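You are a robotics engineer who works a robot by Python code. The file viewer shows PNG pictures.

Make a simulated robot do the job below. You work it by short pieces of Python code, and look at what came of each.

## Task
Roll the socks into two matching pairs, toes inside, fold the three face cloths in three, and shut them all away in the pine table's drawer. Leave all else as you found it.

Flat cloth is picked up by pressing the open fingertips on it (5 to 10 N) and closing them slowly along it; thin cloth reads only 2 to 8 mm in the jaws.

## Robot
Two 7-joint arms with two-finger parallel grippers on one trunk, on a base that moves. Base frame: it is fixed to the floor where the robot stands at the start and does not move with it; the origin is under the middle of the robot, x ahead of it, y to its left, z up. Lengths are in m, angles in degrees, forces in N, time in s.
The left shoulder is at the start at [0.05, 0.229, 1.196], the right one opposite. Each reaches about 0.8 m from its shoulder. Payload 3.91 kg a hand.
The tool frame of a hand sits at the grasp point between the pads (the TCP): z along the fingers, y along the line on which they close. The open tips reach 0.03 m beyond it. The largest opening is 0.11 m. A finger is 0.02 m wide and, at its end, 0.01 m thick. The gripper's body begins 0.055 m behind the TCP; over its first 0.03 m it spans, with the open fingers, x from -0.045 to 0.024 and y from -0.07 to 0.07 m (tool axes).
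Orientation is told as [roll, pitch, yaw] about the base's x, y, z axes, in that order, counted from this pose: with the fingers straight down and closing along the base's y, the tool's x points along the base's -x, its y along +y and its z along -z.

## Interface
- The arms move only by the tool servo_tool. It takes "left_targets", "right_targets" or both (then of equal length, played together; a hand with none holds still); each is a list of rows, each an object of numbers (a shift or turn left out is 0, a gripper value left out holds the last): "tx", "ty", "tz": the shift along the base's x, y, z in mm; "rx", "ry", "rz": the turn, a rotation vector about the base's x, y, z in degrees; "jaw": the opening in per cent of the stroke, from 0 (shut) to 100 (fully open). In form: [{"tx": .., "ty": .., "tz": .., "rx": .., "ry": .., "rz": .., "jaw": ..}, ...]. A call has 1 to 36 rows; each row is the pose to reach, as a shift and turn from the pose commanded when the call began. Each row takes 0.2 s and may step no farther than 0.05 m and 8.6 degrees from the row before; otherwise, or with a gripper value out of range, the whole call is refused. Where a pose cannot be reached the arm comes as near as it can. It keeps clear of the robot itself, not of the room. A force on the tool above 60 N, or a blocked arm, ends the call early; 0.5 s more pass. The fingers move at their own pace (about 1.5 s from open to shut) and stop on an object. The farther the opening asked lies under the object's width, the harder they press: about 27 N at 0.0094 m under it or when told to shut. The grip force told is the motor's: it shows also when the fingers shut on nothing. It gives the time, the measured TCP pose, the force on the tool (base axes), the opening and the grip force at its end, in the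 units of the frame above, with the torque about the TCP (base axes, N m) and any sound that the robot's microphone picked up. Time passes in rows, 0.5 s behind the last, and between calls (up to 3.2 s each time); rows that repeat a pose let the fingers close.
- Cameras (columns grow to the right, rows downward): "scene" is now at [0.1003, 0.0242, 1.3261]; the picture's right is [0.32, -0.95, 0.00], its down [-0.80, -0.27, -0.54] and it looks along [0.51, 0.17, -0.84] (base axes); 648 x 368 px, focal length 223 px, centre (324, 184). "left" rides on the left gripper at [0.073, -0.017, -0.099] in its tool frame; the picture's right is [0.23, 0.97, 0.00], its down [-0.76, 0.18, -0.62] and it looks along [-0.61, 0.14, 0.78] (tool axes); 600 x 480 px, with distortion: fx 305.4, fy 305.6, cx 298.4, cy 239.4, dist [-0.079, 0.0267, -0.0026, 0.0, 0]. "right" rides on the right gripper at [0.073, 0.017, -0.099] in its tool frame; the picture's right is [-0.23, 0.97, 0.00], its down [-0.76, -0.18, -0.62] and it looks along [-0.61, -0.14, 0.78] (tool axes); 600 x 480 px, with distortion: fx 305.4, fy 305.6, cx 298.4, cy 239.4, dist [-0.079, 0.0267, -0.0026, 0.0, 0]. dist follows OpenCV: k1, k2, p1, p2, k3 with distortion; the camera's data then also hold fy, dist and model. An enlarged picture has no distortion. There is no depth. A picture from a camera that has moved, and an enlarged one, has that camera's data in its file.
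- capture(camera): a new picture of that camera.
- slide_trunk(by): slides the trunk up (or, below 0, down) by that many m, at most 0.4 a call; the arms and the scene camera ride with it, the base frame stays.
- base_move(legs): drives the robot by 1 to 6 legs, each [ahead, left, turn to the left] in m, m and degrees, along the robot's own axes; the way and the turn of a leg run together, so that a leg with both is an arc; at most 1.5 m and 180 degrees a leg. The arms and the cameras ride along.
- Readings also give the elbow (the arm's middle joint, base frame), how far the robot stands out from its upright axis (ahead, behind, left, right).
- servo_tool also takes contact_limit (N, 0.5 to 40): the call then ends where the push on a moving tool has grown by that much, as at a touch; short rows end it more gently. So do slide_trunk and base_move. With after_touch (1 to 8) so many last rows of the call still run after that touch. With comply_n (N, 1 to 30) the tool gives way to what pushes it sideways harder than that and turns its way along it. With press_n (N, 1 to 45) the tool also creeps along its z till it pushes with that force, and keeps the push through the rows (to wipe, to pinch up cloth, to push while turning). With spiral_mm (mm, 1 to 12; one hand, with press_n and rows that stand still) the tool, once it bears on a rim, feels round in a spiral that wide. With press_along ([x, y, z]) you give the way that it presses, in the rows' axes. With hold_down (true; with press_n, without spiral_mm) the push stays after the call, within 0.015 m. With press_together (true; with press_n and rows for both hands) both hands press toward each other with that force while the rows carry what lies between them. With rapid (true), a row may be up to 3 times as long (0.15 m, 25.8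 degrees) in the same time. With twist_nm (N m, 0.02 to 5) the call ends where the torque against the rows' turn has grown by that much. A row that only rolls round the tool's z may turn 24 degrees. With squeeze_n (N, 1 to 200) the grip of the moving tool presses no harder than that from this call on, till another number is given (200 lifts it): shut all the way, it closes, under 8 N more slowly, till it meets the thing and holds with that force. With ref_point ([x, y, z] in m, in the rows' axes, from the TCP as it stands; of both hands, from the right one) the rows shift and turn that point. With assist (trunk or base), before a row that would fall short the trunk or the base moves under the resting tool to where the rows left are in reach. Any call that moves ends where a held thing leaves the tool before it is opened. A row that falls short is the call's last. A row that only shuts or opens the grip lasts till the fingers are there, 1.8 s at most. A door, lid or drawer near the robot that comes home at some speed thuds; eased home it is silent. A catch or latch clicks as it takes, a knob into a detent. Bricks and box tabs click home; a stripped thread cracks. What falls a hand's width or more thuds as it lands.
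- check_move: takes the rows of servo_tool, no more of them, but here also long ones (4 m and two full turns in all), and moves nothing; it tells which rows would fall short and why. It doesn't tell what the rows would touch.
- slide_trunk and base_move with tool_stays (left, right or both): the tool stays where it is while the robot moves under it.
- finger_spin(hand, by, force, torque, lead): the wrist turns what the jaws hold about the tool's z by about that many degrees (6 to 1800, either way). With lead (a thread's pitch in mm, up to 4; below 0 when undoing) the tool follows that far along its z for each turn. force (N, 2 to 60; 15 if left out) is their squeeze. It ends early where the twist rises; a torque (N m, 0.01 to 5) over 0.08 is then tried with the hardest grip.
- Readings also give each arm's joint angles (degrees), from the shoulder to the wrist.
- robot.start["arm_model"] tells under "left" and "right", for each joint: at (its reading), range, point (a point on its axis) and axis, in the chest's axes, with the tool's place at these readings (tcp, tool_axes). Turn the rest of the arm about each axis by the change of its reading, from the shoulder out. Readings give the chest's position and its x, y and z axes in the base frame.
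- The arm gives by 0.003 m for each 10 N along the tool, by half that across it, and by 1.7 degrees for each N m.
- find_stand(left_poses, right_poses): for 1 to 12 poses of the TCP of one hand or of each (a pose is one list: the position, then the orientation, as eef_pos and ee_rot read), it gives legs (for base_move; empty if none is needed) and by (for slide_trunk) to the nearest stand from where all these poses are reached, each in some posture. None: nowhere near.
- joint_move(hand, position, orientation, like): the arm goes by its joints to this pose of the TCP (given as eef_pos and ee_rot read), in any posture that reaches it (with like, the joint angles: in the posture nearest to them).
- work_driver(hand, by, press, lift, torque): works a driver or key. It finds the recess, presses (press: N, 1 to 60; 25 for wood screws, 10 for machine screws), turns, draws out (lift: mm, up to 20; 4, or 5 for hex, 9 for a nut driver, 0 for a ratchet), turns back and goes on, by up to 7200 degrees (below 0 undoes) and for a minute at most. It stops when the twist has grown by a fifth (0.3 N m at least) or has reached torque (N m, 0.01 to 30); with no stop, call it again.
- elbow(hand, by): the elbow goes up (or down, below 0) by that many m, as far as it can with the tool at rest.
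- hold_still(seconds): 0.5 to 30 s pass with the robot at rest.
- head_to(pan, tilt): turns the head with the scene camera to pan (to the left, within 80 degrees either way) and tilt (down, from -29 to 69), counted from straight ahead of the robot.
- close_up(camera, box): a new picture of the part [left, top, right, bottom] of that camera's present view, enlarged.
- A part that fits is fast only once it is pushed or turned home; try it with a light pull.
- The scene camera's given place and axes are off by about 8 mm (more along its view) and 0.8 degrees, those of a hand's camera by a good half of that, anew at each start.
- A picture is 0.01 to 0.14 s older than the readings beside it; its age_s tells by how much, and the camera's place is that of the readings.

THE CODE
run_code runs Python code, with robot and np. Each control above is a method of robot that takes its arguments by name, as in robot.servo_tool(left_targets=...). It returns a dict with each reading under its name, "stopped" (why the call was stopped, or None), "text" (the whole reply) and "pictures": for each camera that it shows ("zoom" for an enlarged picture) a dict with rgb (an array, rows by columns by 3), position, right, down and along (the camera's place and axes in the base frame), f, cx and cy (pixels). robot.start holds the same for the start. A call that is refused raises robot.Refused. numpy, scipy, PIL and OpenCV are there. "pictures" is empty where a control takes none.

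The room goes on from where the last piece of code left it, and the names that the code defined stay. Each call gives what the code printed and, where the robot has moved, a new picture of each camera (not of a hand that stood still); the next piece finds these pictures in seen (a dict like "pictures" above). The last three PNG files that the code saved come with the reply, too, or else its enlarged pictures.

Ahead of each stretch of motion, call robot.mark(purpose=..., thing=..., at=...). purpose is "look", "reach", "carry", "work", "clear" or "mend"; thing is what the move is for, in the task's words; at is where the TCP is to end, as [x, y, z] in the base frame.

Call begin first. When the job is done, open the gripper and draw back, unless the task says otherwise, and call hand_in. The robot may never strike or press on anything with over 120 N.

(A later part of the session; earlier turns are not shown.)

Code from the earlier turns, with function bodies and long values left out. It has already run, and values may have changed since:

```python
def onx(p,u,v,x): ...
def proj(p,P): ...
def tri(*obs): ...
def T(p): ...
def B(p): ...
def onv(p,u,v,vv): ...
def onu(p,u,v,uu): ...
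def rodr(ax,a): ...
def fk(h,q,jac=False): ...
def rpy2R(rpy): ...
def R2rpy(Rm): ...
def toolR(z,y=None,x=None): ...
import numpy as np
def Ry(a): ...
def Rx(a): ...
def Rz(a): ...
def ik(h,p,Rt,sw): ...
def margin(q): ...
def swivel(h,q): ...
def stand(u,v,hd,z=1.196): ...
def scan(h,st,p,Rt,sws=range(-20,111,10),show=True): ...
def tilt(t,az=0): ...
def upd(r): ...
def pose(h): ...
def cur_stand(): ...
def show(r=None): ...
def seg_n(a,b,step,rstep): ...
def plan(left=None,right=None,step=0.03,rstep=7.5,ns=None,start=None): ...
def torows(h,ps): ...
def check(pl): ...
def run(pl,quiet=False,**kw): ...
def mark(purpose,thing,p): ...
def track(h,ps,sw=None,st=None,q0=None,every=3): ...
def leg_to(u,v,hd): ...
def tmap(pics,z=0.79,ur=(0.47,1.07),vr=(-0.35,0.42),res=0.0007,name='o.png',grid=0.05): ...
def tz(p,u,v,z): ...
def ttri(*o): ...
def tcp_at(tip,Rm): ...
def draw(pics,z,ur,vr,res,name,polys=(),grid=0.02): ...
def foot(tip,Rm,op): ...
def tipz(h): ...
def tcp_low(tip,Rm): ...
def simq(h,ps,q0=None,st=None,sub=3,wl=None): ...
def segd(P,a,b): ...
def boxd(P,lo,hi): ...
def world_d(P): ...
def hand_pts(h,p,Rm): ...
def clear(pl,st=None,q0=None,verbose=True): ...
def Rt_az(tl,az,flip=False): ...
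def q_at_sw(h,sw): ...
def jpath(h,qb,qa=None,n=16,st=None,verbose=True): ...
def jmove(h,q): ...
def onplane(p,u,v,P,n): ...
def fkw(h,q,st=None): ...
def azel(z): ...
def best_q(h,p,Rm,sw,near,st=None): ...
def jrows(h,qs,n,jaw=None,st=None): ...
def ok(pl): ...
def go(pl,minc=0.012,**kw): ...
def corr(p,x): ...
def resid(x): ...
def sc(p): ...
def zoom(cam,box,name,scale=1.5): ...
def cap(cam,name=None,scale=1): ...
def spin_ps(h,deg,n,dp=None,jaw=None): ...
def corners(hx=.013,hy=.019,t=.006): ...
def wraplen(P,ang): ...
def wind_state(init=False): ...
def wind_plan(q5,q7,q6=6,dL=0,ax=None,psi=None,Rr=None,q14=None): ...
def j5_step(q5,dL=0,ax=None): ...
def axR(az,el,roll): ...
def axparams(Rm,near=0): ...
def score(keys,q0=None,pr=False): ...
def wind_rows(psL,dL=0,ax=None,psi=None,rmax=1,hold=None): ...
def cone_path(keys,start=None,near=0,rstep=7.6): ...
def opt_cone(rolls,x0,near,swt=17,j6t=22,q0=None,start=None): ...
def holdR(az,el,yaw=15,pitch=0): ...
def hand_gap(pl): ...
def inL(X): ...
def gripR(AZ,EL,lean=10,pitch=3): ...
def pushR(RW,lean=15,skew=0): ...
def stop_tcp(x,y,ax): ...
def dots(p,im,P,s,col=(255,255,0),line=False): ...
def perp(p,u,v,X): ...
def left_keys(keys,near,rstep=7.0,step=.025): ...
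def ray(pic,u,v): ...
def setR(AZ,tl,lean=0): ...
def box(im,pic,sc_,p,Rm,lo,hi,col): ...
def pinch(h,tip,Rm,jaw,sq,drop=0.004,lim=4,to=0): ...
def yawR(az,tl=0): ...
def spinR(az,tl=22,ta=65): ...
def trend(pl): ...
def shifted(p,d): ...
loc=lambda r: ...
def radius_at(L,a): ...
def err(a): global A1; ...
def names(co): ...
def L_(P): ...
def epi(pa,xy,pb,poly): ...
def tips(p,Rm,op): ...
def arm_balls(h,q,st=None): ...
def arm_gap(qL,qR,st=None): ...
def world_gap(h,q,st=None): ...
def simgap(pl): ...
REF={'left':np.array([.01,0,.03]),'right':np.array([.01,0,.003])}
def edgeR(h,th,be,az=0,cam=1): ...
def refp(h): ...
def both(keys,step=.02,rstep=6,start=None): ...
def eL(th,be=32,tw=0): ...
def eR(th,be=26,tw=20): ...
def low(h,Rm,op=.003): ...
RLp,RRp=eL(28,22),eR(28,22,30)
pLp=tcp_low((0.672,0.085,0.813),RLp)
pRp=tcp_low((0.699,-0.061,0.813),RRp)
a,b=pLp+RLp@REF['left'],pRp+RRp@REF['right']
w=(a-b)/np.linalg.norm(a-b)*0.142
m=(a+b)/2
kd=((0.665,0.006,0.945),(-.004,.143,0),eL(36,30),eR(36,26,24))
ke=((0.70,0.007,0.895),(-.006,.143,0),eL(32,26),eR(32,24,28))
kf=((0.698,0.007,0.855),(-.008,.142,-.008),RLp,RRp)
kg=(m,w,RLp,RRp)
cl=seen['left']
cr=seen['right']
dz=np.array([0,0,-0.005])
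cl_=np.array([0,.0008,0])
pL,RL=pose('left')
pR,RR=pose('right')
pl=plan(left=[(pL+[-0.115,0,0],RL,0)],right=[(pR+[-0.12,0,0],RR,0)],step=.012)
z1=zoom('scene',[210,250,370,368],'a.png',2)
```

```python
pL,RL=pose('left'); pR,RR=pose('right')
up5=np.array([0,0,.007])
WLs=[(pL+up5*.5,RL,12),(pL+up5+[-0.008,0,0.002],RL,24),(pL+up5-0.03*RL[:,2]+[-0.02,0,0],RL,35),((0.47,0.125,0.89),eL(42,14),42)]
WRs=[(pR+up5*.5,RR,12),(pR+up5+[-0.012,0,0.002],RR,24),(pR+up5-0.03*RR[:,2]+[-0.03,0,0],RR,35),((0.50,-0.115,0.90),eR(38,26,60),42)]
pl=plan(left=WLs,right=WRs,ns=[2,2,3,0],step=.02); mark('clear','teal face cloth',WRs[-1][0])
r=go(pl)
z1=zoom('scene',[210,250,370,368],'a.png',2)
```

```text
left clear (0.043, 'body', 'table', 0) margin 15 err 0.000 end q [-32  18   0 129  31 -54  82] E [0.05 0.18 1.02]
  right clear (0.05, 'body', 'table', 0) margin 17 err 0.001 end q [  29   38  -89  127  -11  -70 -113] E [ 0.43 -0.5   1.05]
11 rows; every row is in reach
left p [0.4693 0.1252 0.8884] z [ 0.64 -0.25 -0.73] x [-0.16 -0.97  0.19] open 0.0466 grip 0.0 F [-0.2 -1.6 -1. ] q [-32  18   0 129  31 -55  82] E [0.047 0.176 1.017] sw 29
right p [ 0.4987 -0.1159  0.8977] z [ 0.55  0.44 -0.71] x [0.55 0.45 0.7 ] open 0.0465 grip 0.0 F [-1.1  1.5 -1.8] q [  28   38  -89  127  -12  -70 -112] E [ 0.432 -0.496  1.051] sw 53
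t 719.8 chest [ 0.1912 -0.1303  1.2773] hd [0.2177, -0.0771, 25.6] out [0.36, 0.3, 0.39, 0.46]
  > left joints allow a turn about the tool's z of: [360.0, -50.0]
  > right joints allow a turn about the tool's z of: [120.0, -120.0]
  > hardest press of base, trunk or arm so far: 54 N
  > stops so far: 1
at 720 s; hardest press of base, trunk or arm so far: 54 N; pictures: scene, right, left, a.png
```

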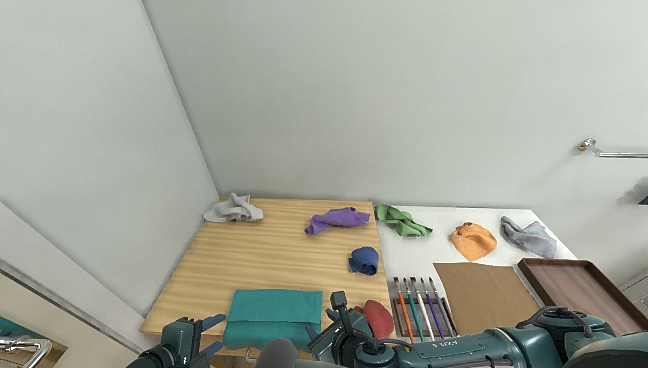

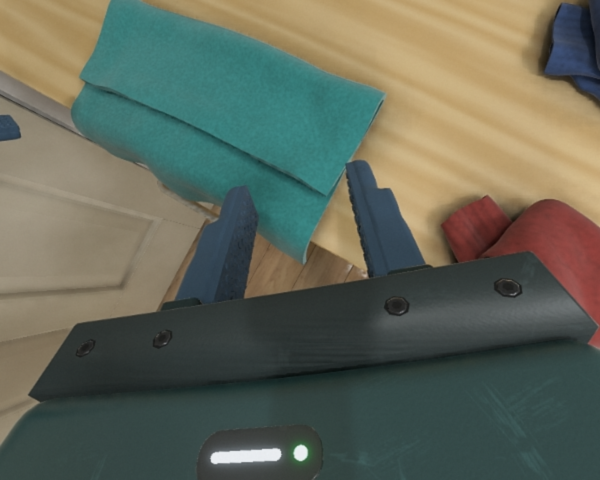

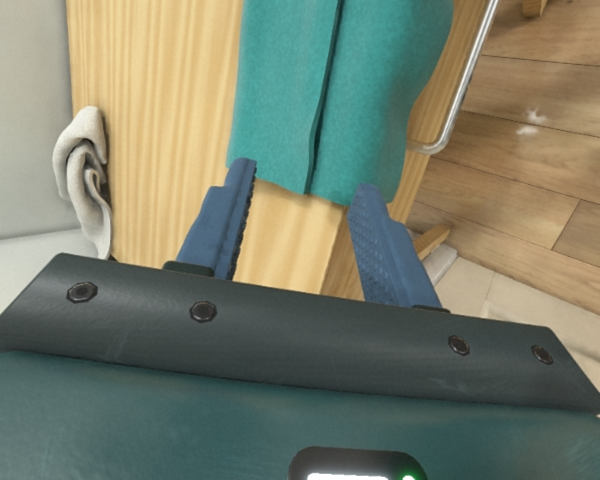

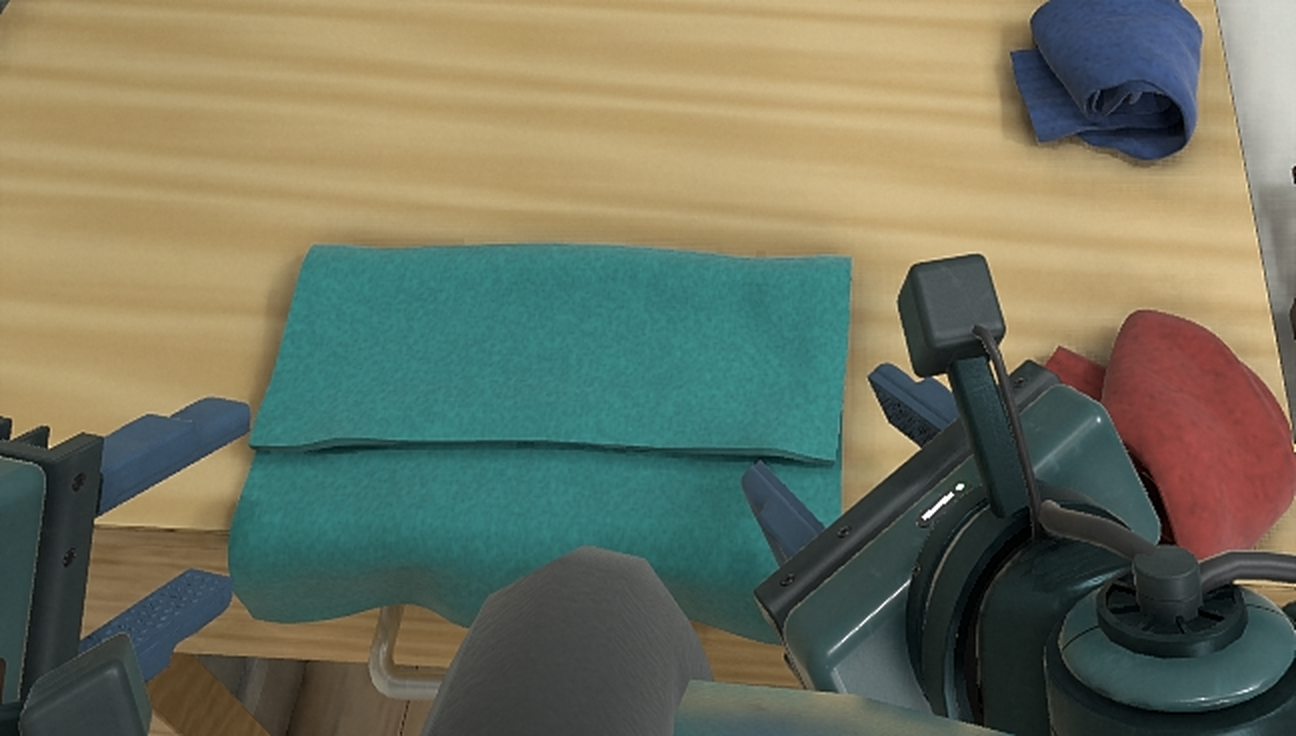

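```python
cl=zoom('left',[200,0,500,240],'b.png',1.5); cr=zoom('right',[50,0,410,288],'c.png',1.5)
print('apex',tz(z1,313/2,246/2,.815),tz(z1,570/2,244/2,.815),tz(z1,851/2,258/2,.815))
print('flap',tz(z1,251/2,446/2,.81),tz(z1,570/2,444/2,.81),tz(z1,835/2,461/2,.81))
```

```text
apex [0.5998 0.1381 0.815 ] [0.6058 0.021  0.815 ] [ 0.6049 -0.1078  0.815 ]
flap [0.519  0.1367 0.81  ] [0.5253 0.0051 0.81  ] [ 0.5236 -0.1049  0.81  ]
at 720 s; hardest press of base, trunk or arm so far: 54 N; pictures: b.png, c.png
```

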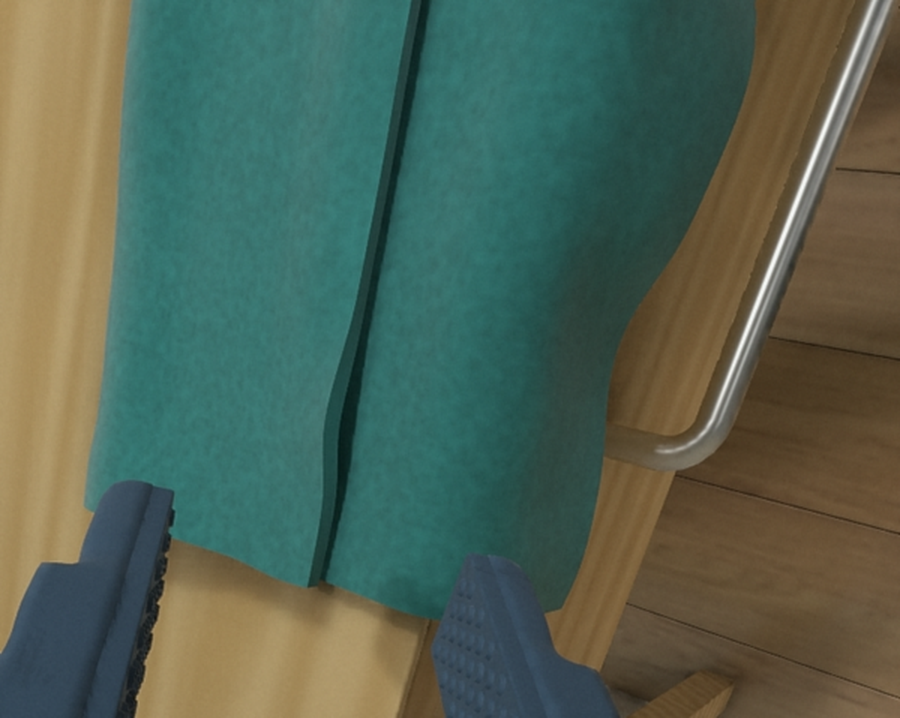

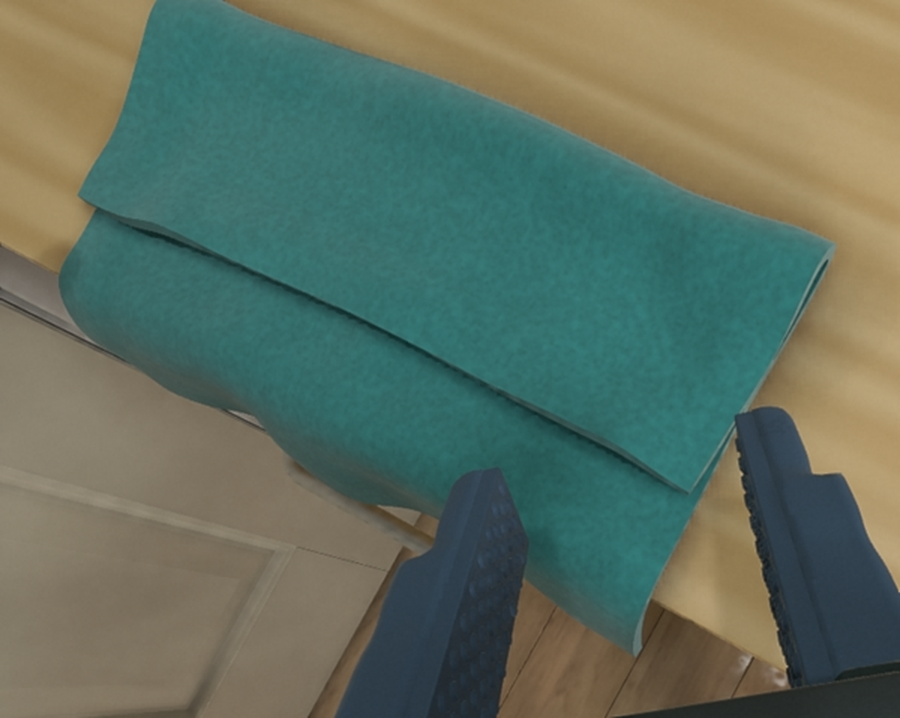

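```python
def oR(th,be): return edgeR('right',th,be,cam=-1)
def tipway(h,keys):
    return [(tcp_at(t,Rm),Rm,j) for t,Rm,j in keys]
vL,vR=0.113,-0.081
def fold2_keys(u0,vL,vR,uend):
    P=[(u0+.010,.838,38),(u0+.04,.858,18),((u0+uend)/2+.03,.853,-2),(uend,.83,-15)]
    return tipway('left',[((u,vL,z),eL(th,12),0) for u,z,th in P]),tipway('right',[((u,vR,z),oR(th,22),0) for u,z,th in P])
WLs=tipway('left',[((0.505,vL,0.84),eL(45,12),40),((0.53,vL,0.82),eL(45,12),40),((0.45,vL,0.815),eL(55,10),40),((0.487,vL,0.805),eL(55,10),40)])
WRs=tipway('right',[((0.505,vR,0.84),oR(45,22),40),((0.53,vR,0.82),oR(45,22),40),((0.45,vR,0.815),oR(55,22),40),((0.487,vR,0.805),oR(55,22),40)])
a,b=fold2_keys(0.487,vL,vR,0.598)
pl=plan(left=WLs+a,right=WRs+b,step=.02,rstep=8); hand_gap(pl); simgap(pl); w,o=clear(pl,verbose=False)
for a_1,b_1 in list(zip(o['left'],o['right']))[::3]: print(np.round(a_1[0]).astype(int),np.round(b_1[0]).astype(int),np.round(b_1[2],2))
print(check({h:v[:36] for h,v in pl.items()})['text'][:400])
```

```text
hand gap 0.097 9
  left clear (0.07, 'body', 'table', 16) margin 2 err 0.001 end q [  28    6  -13   73   25 -113   96] E [0.35 0.16 1.01]
  right clear (0.066, 'cam', 'table', 16) margin 18 err 0.001 end q [ 23   7 -31  83  44 -95 -44] E [ 0.42 -0.35  1.  ]
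  arm gap 0.084 at 23
[-32  18  -1 129  31 -54  82] [  26   37  -87  126  -13  -69 -106] [ 0.39 -0.2   1.03]
[-32  17  -1 127  30 -53  81] [ 17  36 -80 125 -18 -66 -87] [ 0.39 -0.19  1.02]
[-31  17  -2 126  29 -51  81] [  9  33 -74 122 -23 -64 -68] [ 0.38 -0.19  1.01]
[-31  16  -2 125  28 -49  80] [  1  29 -67 120 -27 -62 -50] [ 0.37 -0.18  1.  ]
[-31  15  -3 124  28 -48  80] [ -6  24 -60 118 -31 -59 -33] [ 0.36 -0.17  0.99]
[-28  15  -4 119  27 -46  79] [-10  20 -55 114 -31 -55 -21] [ 0.37 -0.16  0.97]
[-33  15  -4 118  29 -35  75] [-14  19 -56 111 -43 -51 -15] [ 0.34 -0.16  0.95]
[-44  19  -6 118  32 -17  71] [-21  18 -59 108 -64 -49  -4] [ 0.28 -0.16  0.93]
[-35  15  -4 118  29 -33  74] [-15  19 -57 110 -45 -50 -14] [ 0.34 -0.16  0.95]
[-22  14  -4 124  24 -70  86] [ -6  19 -52 120 -11 -68 -29] [ 0.4  -0.16  1.02]
[   1   12   -8  113   25 -100   95] [  6  15 -42 115  19 -84 -35] [ 0.5  -0.16  1.06]
[  19    8  -12   89   25 -112   97] [ 17  10 -34  96  38 -93 -40] [ 0.6  -0.16  1.05]
36 rows; right hand would fall short: row 20, 21, 22, 23, 24, 25 (row 20: the arm would meet the robot's body; short by 0.016 m and 2.0 degrees; another posture of the arm reaches the last pose; with assist the robot looks for a place from which the rows are in reach)
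right hand would fall short: row 20, 21, 22, 23, 24, 25 (row 20: the arm would meet the robot's body; short by 0.016 m and 2.0 degrees; another posture of the arm reaches the last pose; with assist the robot looks for a place from which the rows are in reach)
at 720 s; hardest press of base, trunk or arm so far: 54 N; pictures: scene
```

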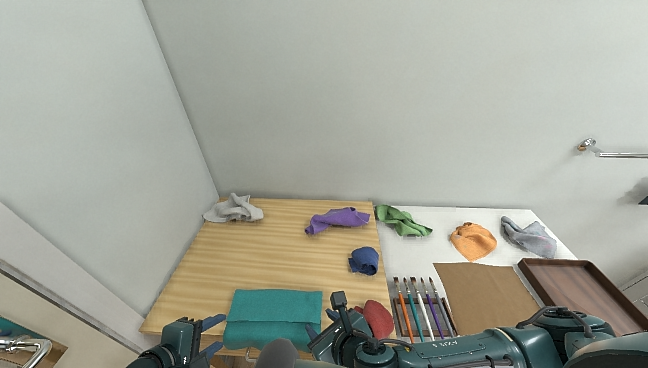

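```python
def lowtip(Rm,op):
    "offset from the TCP to the lowest fingertip point"
    c=[Rm@np.array([x,y,.03]) for x in(-.01,.01) for y in(-op/2-.01,-op/2,op/2,op/2+.01)]; return min(c,key=lambda v:v[2])
RLs,RRs=eL(36,8),oR(36,12); op=.044
print(lowtip(RLs,op),lowtip(RRs,op))
pLs=np.array([0.503,0.10,0.8035])-lowtip(RLs,op); pRs=np.array([0.504,-0.06,0.8075])-lowtip(RRs,op)
pl=plan(left=[(pLs+[-.01,0,.035],RLs,40),(pLs+[0,0,.004],RLs,40)],right=[(pRs+[-.01,0,.04],RRs,40),(pRs+[0,0,.004],RRs,40)],step=.015,rstep=8)
hand_gap(pl); simgap(pl); print(check(pl)['text'][:300])
b,c=hand_pts('right',pRs,RRs); print('cam',c,'body',b[:,1].min(),b[:,2].min())
```

```text
[-0.0076  0.0057 -0.044 ] [-0.0074 -0.0035 -0.0442]
hand gap 0.021 15
  left clear (0.085, 'body', 'table', 18) margin 15 err 0.000 end q [-22   9  -9 120  12 -61  88] E [0.1  0.13 0.98]
  right clear (0.087, 'body', 'table', 18) margin 18 err 0.001 end q [ -4   6 -54 108 -26 -74 -28] E [ 0.27 -0.37  0.97]
  arm gap 0.001 at 15
19 rows; every row is in reach
every row is in reach
cam [[ 0.4451 -0.1552  0.9141]] body -0.0976039108543156 0.8500730358561369
at 720 s; hardest press of base, trunk or arm so far: 54 N; pictures: scene
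```

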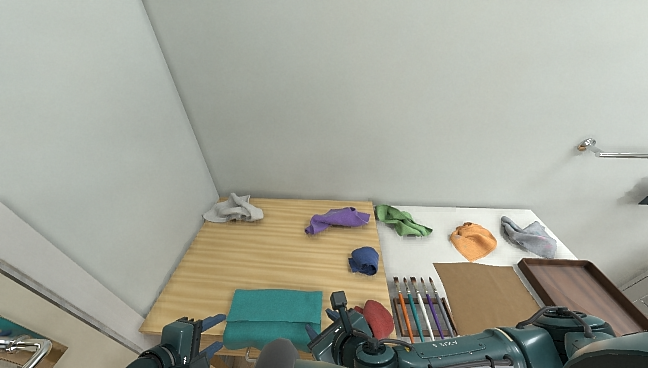

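```python
RLs,RRs=eL(36,16),oR(36,20)
pLs=np.array([0.503,0.119,0.8035])-lowtip(RLs,op); pRs=np.array([0.504,-0.086,0.8075])-lowtip(RRs,op)
pl=plan(left=[(pLs+[-.012,0,.035],RLs,40),(pLs+[0,0,.004],RLs,40)],right=[(pRs+[-.012,0,.04],RRs,40),(pRs+[0,0,.004],RRs,40)],step=.015,rstep=8)
hand_gap(pl); g=simgap(pl); b,c=hand_pts('right',pRs,RRs); print('cam',c)
if g>.02:
    mark('work','teal face cloth',pRs)
    r=go(pl,quiet=True)
    r=run(plan(left=[(pLs,RLs,40),(pLs,RLs,40)],right=[(pRs,RRs,40),(pRs,RRs,40)],ns=[2,4]),press_n=3,press_along=[0,0,-1],quiet=True); print(tipz('left'),tipz('right'))
    pL,_=pose('left'); pR,_=pose('right'); dd=np.array([0.023,0,0])
    r=run(plan(left=[(pL+dd,RLs,40)],right=[(pR+dd,RRs,40)],ns=[4]),press_n=3,press_along=[0,0,-1])
    z1=zoom('scene',[210,270,350,368],'a.png',2)
```

```text
hand gap 0.093 9
  left clear (0.078, 'body', 'table', 18) margin 15 err 0.000 end q [-20  17  -5 118  31 -60  83] E [0.1  0.18 0.99]
  right clear (0.082, 'body', 'table', 18) margin 17 err 0.001 end q [ -6  16 -52 115 -17 -65 -28] E [ 0.28 -0.42  0.98]
  arm gap 0.087 at 15
cam [[ 0.4536 -0.1971  0.9024]]
  left clear (0.078, 'body', 'table', 18) margin 15 err 0.000 end q [-20  17  -5 118  31 -60  83] E [0.1  0.18 0.99]
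  right clear (0.082, 'body', 'table', 18) margin 17 err 0.001 end q [ -6  16 -52 115 -17 -65 -28] E [ 0.28 -0.42  0.98]
19 rows; every row is in reach
0.8023601585810038 0.8065212358288019
left p [0.5329 0.1183 0.8458] z [ 0.56 -0.28 -0.78] x [-0.16 -0.96  0.23] open 0.0433 grip 0.0 F [-1.1 -1.   3.3] q [-16  16  -6 113  31 -60  82] E [0.126 0.175 0.985] sw 22
right p [ 0.5326 -0.0865  0.8508] z [ 0.55  0.34 -0.76] x [ 0.2  -0.94 -0.28] open 0.0432 grip 0.0 F [-2.6  1.5  2.6] q [  3  20 -57 112 -13 -65 -22] E [ 0.322 -0.432  0.982] sw 20
t 726.6 chest [ 0.1902 -0.1307  1.2779] hd [0.2177, -0.0772, 25.6] out [0.42, 0.3, 0.37, 0.39]
  > left joints allow a turn about the tool's z of: [360.0, -50.0]
  > right joints allow a turn about the tool's z of: [20.0, -240.0]
  > hardest press of base, trunk or arm so far: 54 N
  > stops so far: 1
at 727 s; hardest press of base, trunk or arm so far: 54 N; pictures: scene, right, left, a.png
```

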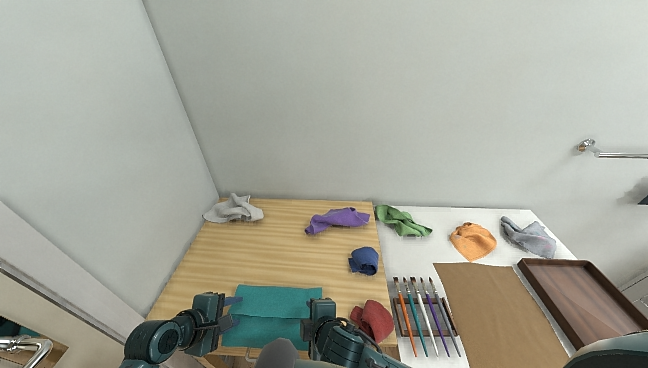

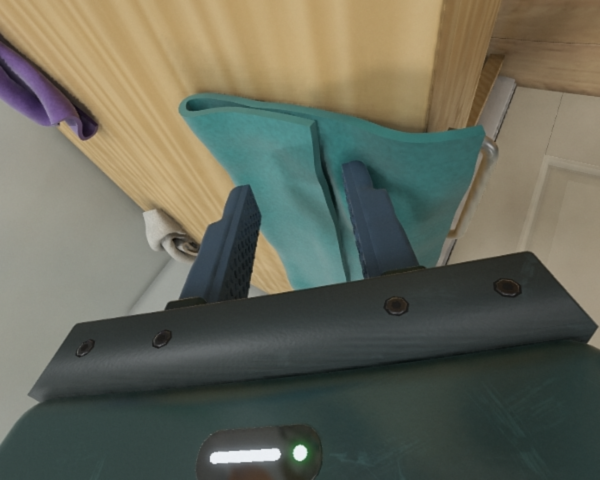

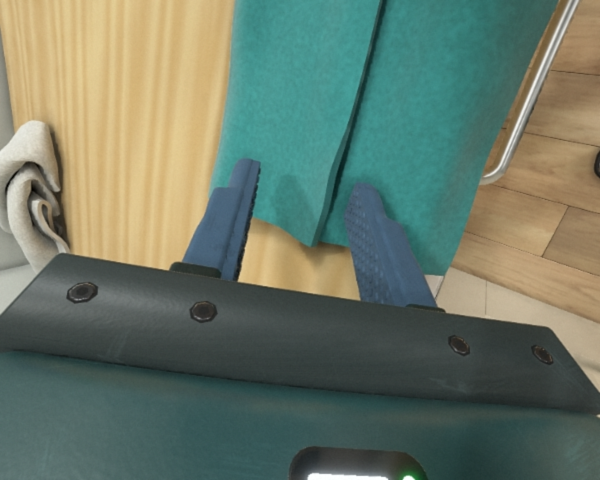

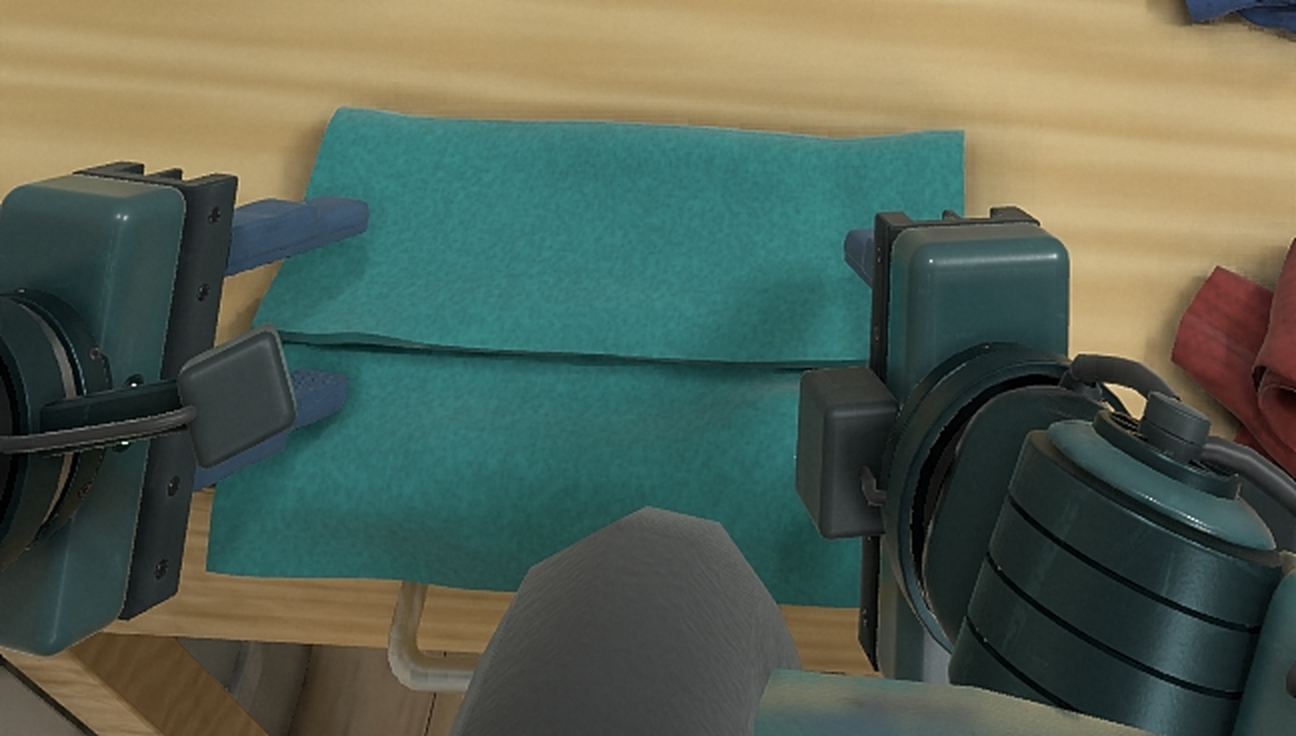

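```python
cl=seen['left']; cr=seen['right']
print('L corner',ttri((z1,207/2,572/2),(cl,447,275)),tz(cl,447,275,.803)); print('R corner',tz(cr,483,127,.805),tz(cr,483,127,.80), 'table edge',tz(cr,427,130,.801), 'scene',tz(z1,850/2,607/2,.803))
print('apex',tz(z1,340/2,108/2,.815),tz(z1,650/2,123/2,.815),tz(z1,963/2,131/2,.815),tz(cr,180,108,.812))
print('flap',tz(z1,253/2,325/2,.812),tz(z1,600/2,354/2,.81),tz(cr,315,122,.812))
def at_lowpad(u,v,z,Rm,op):
    "TCP with the lower pad's tip centre at (u,v,z)"
    y=Rm[:,1]*np.sign(Rm[2,1]); return np.array([u,v,z])+y*op/2-.03*Rm[:,2]
def scoop(h,v,Rm,u=0.485,zc=0.806):
    p,_=pose(h)
    return [(at_lowpad(u-.03,v,.83,Rm,.066),Rm,60),(at_lowpad(u-.032,v,.785,Rm,.066),Rm,60),(at_lowpad(u-.004,v,.773,Rm,.066),Rm,60),(at_lowpad(u,v,.797,Rm,.05),Rm,45),(at_lowpad(u+.001,v,zc,Rm,.03),Rm,27)]
RLs2,RRs2=eL(42,14),oR(42,26)
pL,_=pose('left'); pR,_=pose('right')
pl=plan(left=[(pL+[0,0,.012],RLs,45)]+scoop('left',0.114,RLs2),right=[(pR+[0,0,.012],RRs,45)]+scoop('right',-0.083,RRs2),step=.02)
hand_gap(pl); simgap(pl); print(check(pl)['text'][:300])
print(np.array([hand_pts('right',p,Rm)[1][0] for p,Rm,j in pl['right']])[::2])
```

```text
L corner (array([0.4732, 0.1361, 0.782 ]), np.float64(0.0034)) [0.4745 0.1253 0.803 ]
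R corner [ 0.4825 -0.1159  0.805 ] [ 0.4827 -0.1118  0.8   ] table edge [ 0.5006 -0.1065  0.801 ] scene [ 0.4669 -0.0767  0.803 ]
apex [0.6148 0.1358 0.815 ] [0.6141 0.0148 0.815 ] [ 0.6161 -0.1056  0.815 ] [ 0.6345 -0.0984  0.812 ]
flap [0.5377 0.141  0.812 ] [0.5343 0.0174 0.81  ] [ 0.5425 -0.1088  0.812 ]
hand gap 0.101 0
  left clear (0.06, 'body', 'table', 9) margin 17 err 0.000 end q [-30  17  -4 118  31 -46  78] E [0.06 0.17 1.01]
  right clear (0.055, 'body', 'table', 9) margin 22 err 0.000 end q [ -6  26 -61 114 -28 -53 -13] E [ 0.28 -0.47  0.99]
  arm gap 0.087 at 0
12 rows; every row is in reach
every row is in reach
[[ 0.4748 -0.1968  0.9133]
 [ 0.4405 -0.2054  0.9104]
 [ 0.4068 -0.2136  0.9075]
 [ 0.4054 -0.2136  0.8775]
 [ 0.4188 -0.2136  0.8565]
 [ 0.4308 -0.2136  0.8691]]
at 727 s; hardest press of base, trunk or arm so far: 54 N; pictures: scene
```

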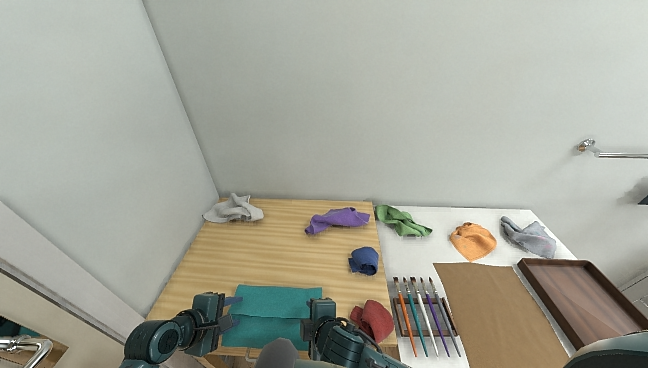

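```python
def scoop(h,v,Rm,u,zc):
    return [(at_lowpad(u-.03,v,.83,Rm,.066),Rm,60),(at_lowpad(u-.03,v,.785,Rm,.066),Rm,60),(at_lowpad(u-.004,v,.774,Rm,.066),Rm,60),(at_lowpad(u-.001,v,.797,Rm,.052),Rm,47),(at_lowpad(u+.004,v,zc,Rm,.03),Rm,27),(at_lowpad(u+.006,v,zc+.002,Rm,.003),Rm,0),(at_lowpad(u+.006,v,zc+.002,Rm,.003),Rm,0)]
pl=plan(left=[(pL+[0,0,.012],RLs,45)]+scoop('left',0.113,RLs2,0.485,0.805),right=[(pR+[0,0,.012],RRs,45)]+scoop('right',-0.084,RRs2,0.488,0.809),step=.018,ns=[1,0,0,2,3,2,3,2])
mark('reach','teal face cloth',pl['right'][-1][0])
r=go(pl,squeeze_n=14)
cl=zoom('left',[200,80,440,272],'b.png',1.5); cr=zoom('right',[180,60,420,252],'c.png',1.5)
```

```text
left clear (0.061, 'body', 'table', 10) margin 17 err 0.000 end q [-31  17  -4 117  32 -45  77] E [0.05 0.17 1.01]
  right clear (0.054, 'cam', 'table', 10) margin 22 err 0.000 end q [ -6  26 -61 113 -29 -52 -13] E [ 0.28 -0.47  0.99]
21 rows; every row is in reach
left p [0.4734 0.1197 0.8284] z [ 0.65 -0.24 -0.72] x [-0.16 -0.97  0.18] open 0.0085 grip 0.0 F [-0.3 -1.3 -0.7] q [-31  16  -4 117  31 -44  76] E [0.053 0.163 1.012] sw 26
right p [ 0.4785 -0.0976  0.8299] z [ 0.61  0.43 -0.67] x [ 0.29 -0.9  -0.32] open 0.0087 grip 0.6 F [-0.8  1.1 -2.1] q [ 15  31 -86 112 -28 -62   8] E [ 0.377 -0.475  1.013] sw 37
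t 733.0 chest [ 0.1908 -0.1305  1.2788] hd [0.2177, -0.0772, 25.6] out [0.36, 0.3, 0.37, 0.43]
  > left_mean force: [0.15, -1.35, -0.7]
  > right_mean force: [-1.16, 0.86, -1.91]
  > left joints allow a turn about the tool's z of: [360.0, -50.0]
  > right joints allow a turn about the tool's z of: [30.0, -230.0]
  > hardest press of base, trunk or arm so far: 54 N
  > stops so far: 1
at 734 s; hardest press of base, trunk or arm so far: 54 N; pictures: scene, right, left, b.png, c.png
```

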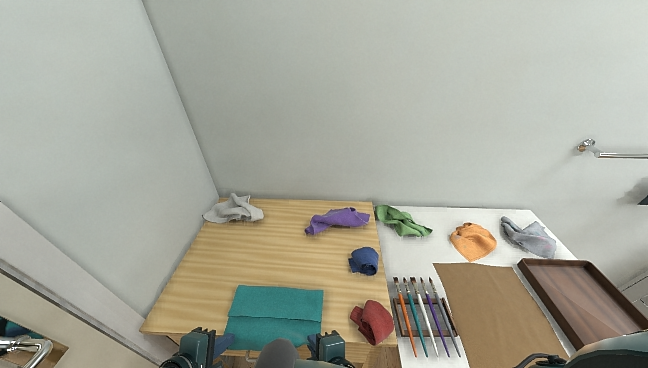

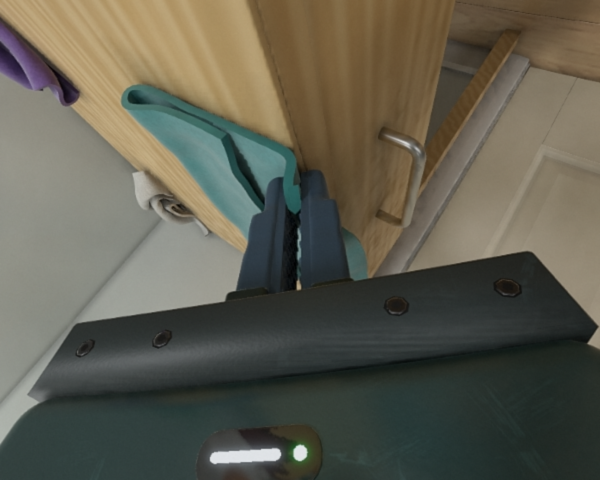

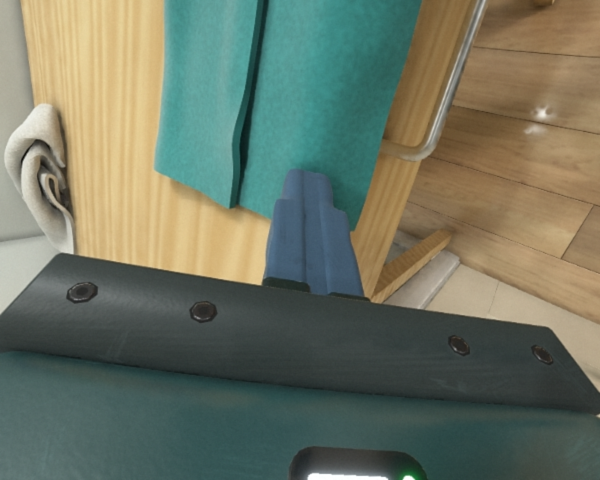

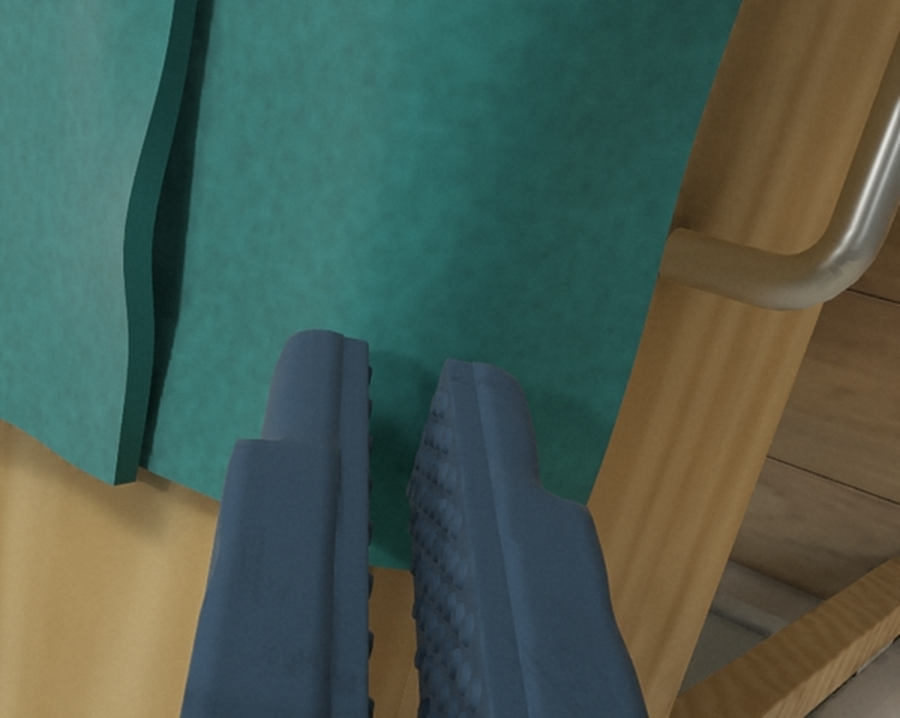

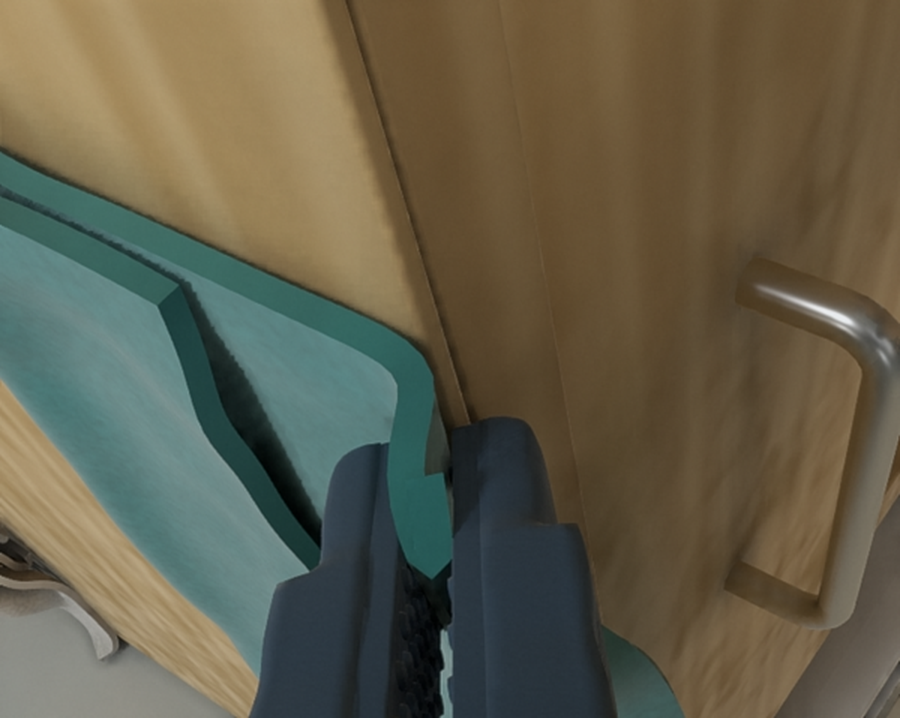

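```python
pL,_=pose('left'); pR,_=pose('right')
pl=plan(left=[(pL+[-.008,0,.008],RLs2,15),(at_lowpad(0.445,0.115,.80,RLs2,.066),RLs2,60)],right=[(pR+[0,0,.004],RRs2,0),(pR+[0.002,0,.012],RRs2,0)],ns=[2,5])
mark('mend','teal face cloth',pl['left'][-1][0])
r=go(pl)
cl=zoom('left',[200,40,500,280],'b.png',1.5); z1=zoom('scene',[210,300,290,360],'a.png',2)
```

```text
left clear (0.083, 'body', 'table', 0) margin 22 err 0.000 end q [-36  18  -2 122  33 -44  76] E [0.03 0.17 1.03]
  right clear (0.074, 'cam', 'table', 0) margin 29 err 0.000 end q [ 16  32 -85 115 -27 -63   7] E [ 0.38 -0.48  1.02]
7 rows; every row is in reach
left p [0.4498 0.122  0.8438] z [ 0.65 -0.24 -0.72] x [-0.16 -0.97  0.18] open 0.0663 grip 0.1 F [-0.3 -1.4 -0.6] q [-36  17  -2 122  32 -44  76] E [0.029 0.165 1.027] sw 31
right p [ 0.4809 -0.0975  0.8418] z [ 0.6   0.45 -0.67] x [ 0.3  -0.9  -0.33] open 0.005 grip 14.8 F [-1.2  1.  -1.9] q [ 17  32 -86 115 -26 -63   8] E [ 0.385 -0.479  1.017] sw 39
t 735.4 chest [ 0.1911 -0.1304  1.2781] hd [0.2177, -0.0772, 25.6] out [0.35, 0.3, 0.38, 0.43]
  > left joints allow a turn about the tool's z of: [360.0, -50.0]
  > right joints allow a turn about the tool's z of: [40.0, -240.0]
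  > hardest press of base, trunk or arm so far: 54 N
  > stops so far: 1
at 735 s; hardest press of base, trunk or arm so far: 54 N; pictures: scene, right, left, b.png, a.png
```

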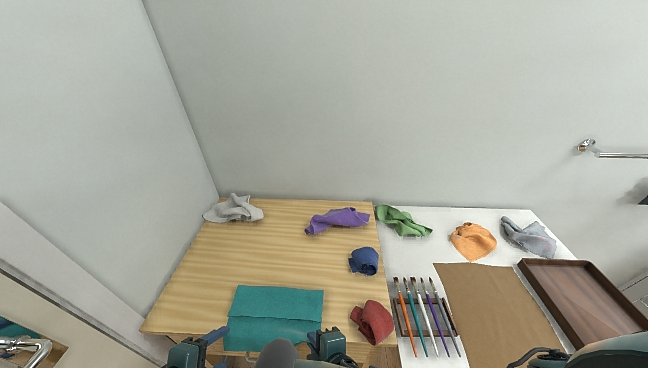

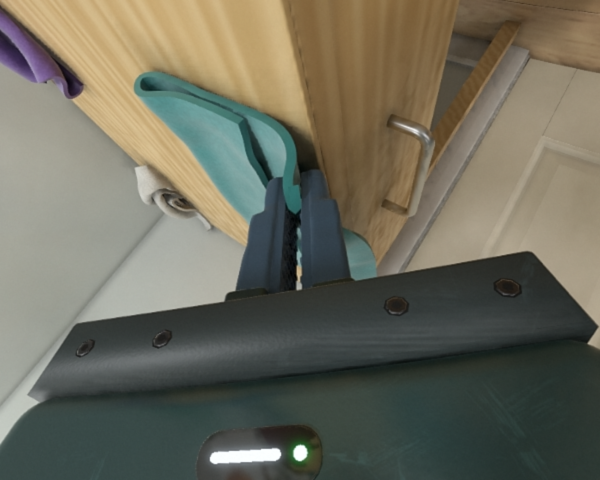

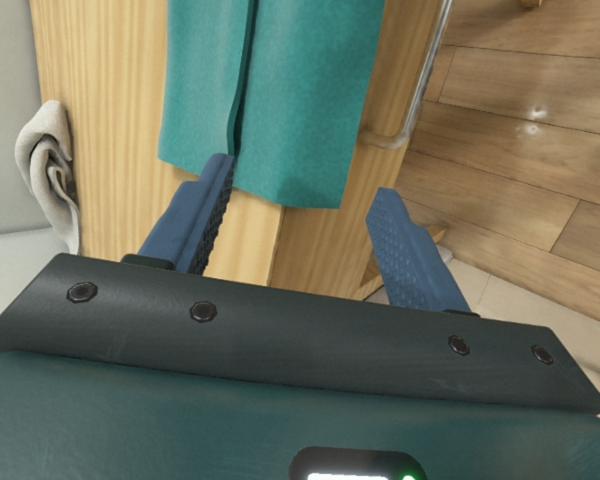

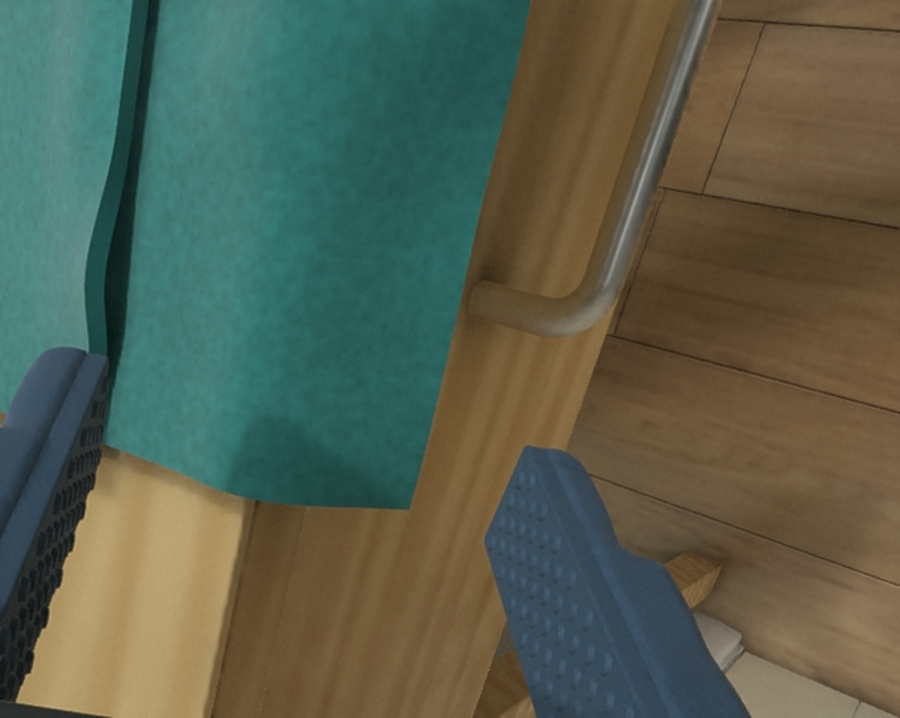

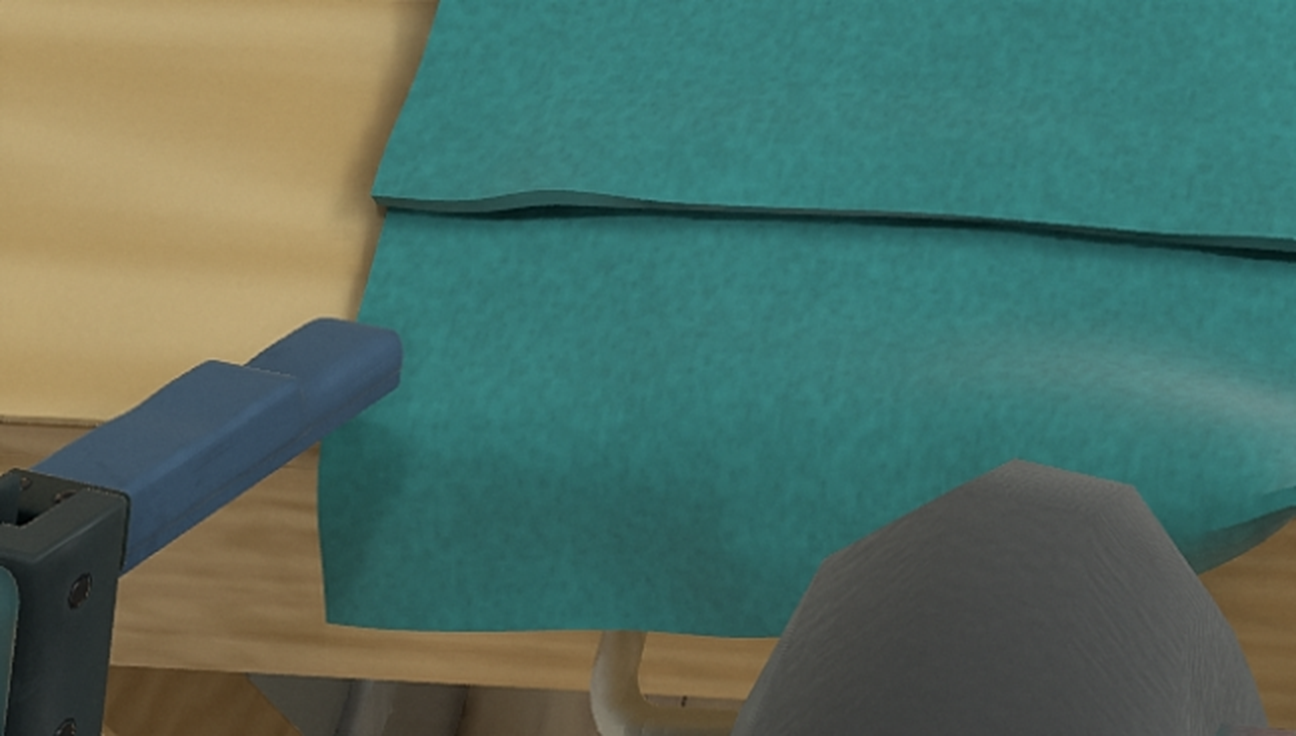

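```python
s=1.5
Ce=tz(cl,250/s,498/s,.804); print('side edge at table edge',Ce, tz(cl,110/s,447/s,.805))
for v in (Ce[1]-.002,Ce[1],Ce[1]+.002):
    print(onplane(cl,411/s,508/s,(0,v,0),(0,1,0)))
print(ttri((z1,328/2,623/2),(cl,411/s,508/s)))
RLs3=eL(72,10)
W=[(at_lowpad(0.448,0.113,.775,RLs3,.055),RLs3,50),(at_lowpad(0.482,0.113,.762,RLs3,.055),RLs3,50),(at_lowpad(0.482,0.113,.80,RLs3,.04),RLs3,36)]
pl=plan(left=W,step=.015); simgap(pl); print(check(pl)['text'][:300])
```

```text
side edge at table edge [0.4899 0.1302 0.804 ] [0.5316 0.1337 0.805 ]
[0.4695 0.1282 0.7736]
[0.4726 0.1302 0.7675]
[0.4757 0.1322 0.7614]
(array([0.4617, 0.1244, 0.7903]), np.float64(0.0017))
  left clear (0.077, 'body', 'table', 7) margin 24 err 0.001 end q [-35  29 -19 105  43  11  65] E [0.03 0.22 1.04]
  arm gap 0.110 at 8
11 rows; every row is in reach
every row is in reach
at 735 s; hardest press of base, trunk or arm so far: 54 N; pictures: scene
```

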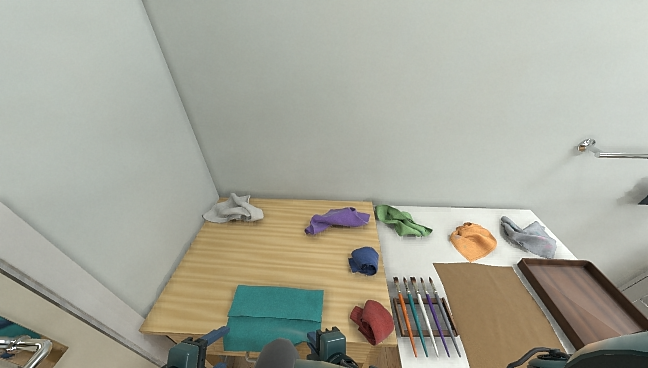

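```python
vL=0.110
W=[(at_lowpad(0.446,vL,.768,RLs3,.066),RLs3,60),(at_lowpad(0.482,vL,.761,RLs3,.066),RLs3,60),(at_lowpad(0.481,vL,.78,RLs3,.058),RLs3,53),(at_lowpad(0.478,vL,.80,RLs3,.04),RLs3,36),(at_lowpad(0.481,vL,.809,RLs3,.018),RLs3,16)]
pl=plan(left=W,step=.014,ns=[0,0,2,3,3]); mark('reach','teal face cloth',W[-1][0])
r=go(pl)
cl=zoom('left',[200,60,460,268],'b.png',1.5)
```

```text
left clear (0.076, 'body', 'table', 7) margin 24 err 0.001 end q [-36  28 -19 105  42  12  65] E [0.03 0.22 1.04]
16 rows; every row is in reach
left p [0.4557 0.1156 0.8262] z [ 0.94 -0.17 -0.3 ] x [-0.17 -0.98  0.05] open 0.0203 grip 0.0 F [-0.7 -2.  -0.8] q [-35  29 -20 105  44  13  63] E [0.035 0.223 1.044] sw 55
right p [ 0.4808 -0.0974  0.8416] z [ 0.6   0.45 -0.67] x [ 0.3  -0.9  -0.33] open 0.005 grip 15.0 F [-0.9  1.2 -1.9] q [ 17  32 -86 115 -26 -63   8] E [ 0.384 -0.479  1.016] sw 39
t 739.7 chest [ 0.1911 -0.1304  1.2781] hd [0.2177, -0.0772, 25.6] out [0.34, 0.3, 0.45, 0.43]
  > left joints allow a turn about the tool's z of: [50.0, -130.0]
  > hardest press of base, trunk or arm so far: 54 N
  > stops so far: 1
at 740 s; hardest press of base, trunk or arm so far: 54 N; pictures: scene, left, b.png
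```

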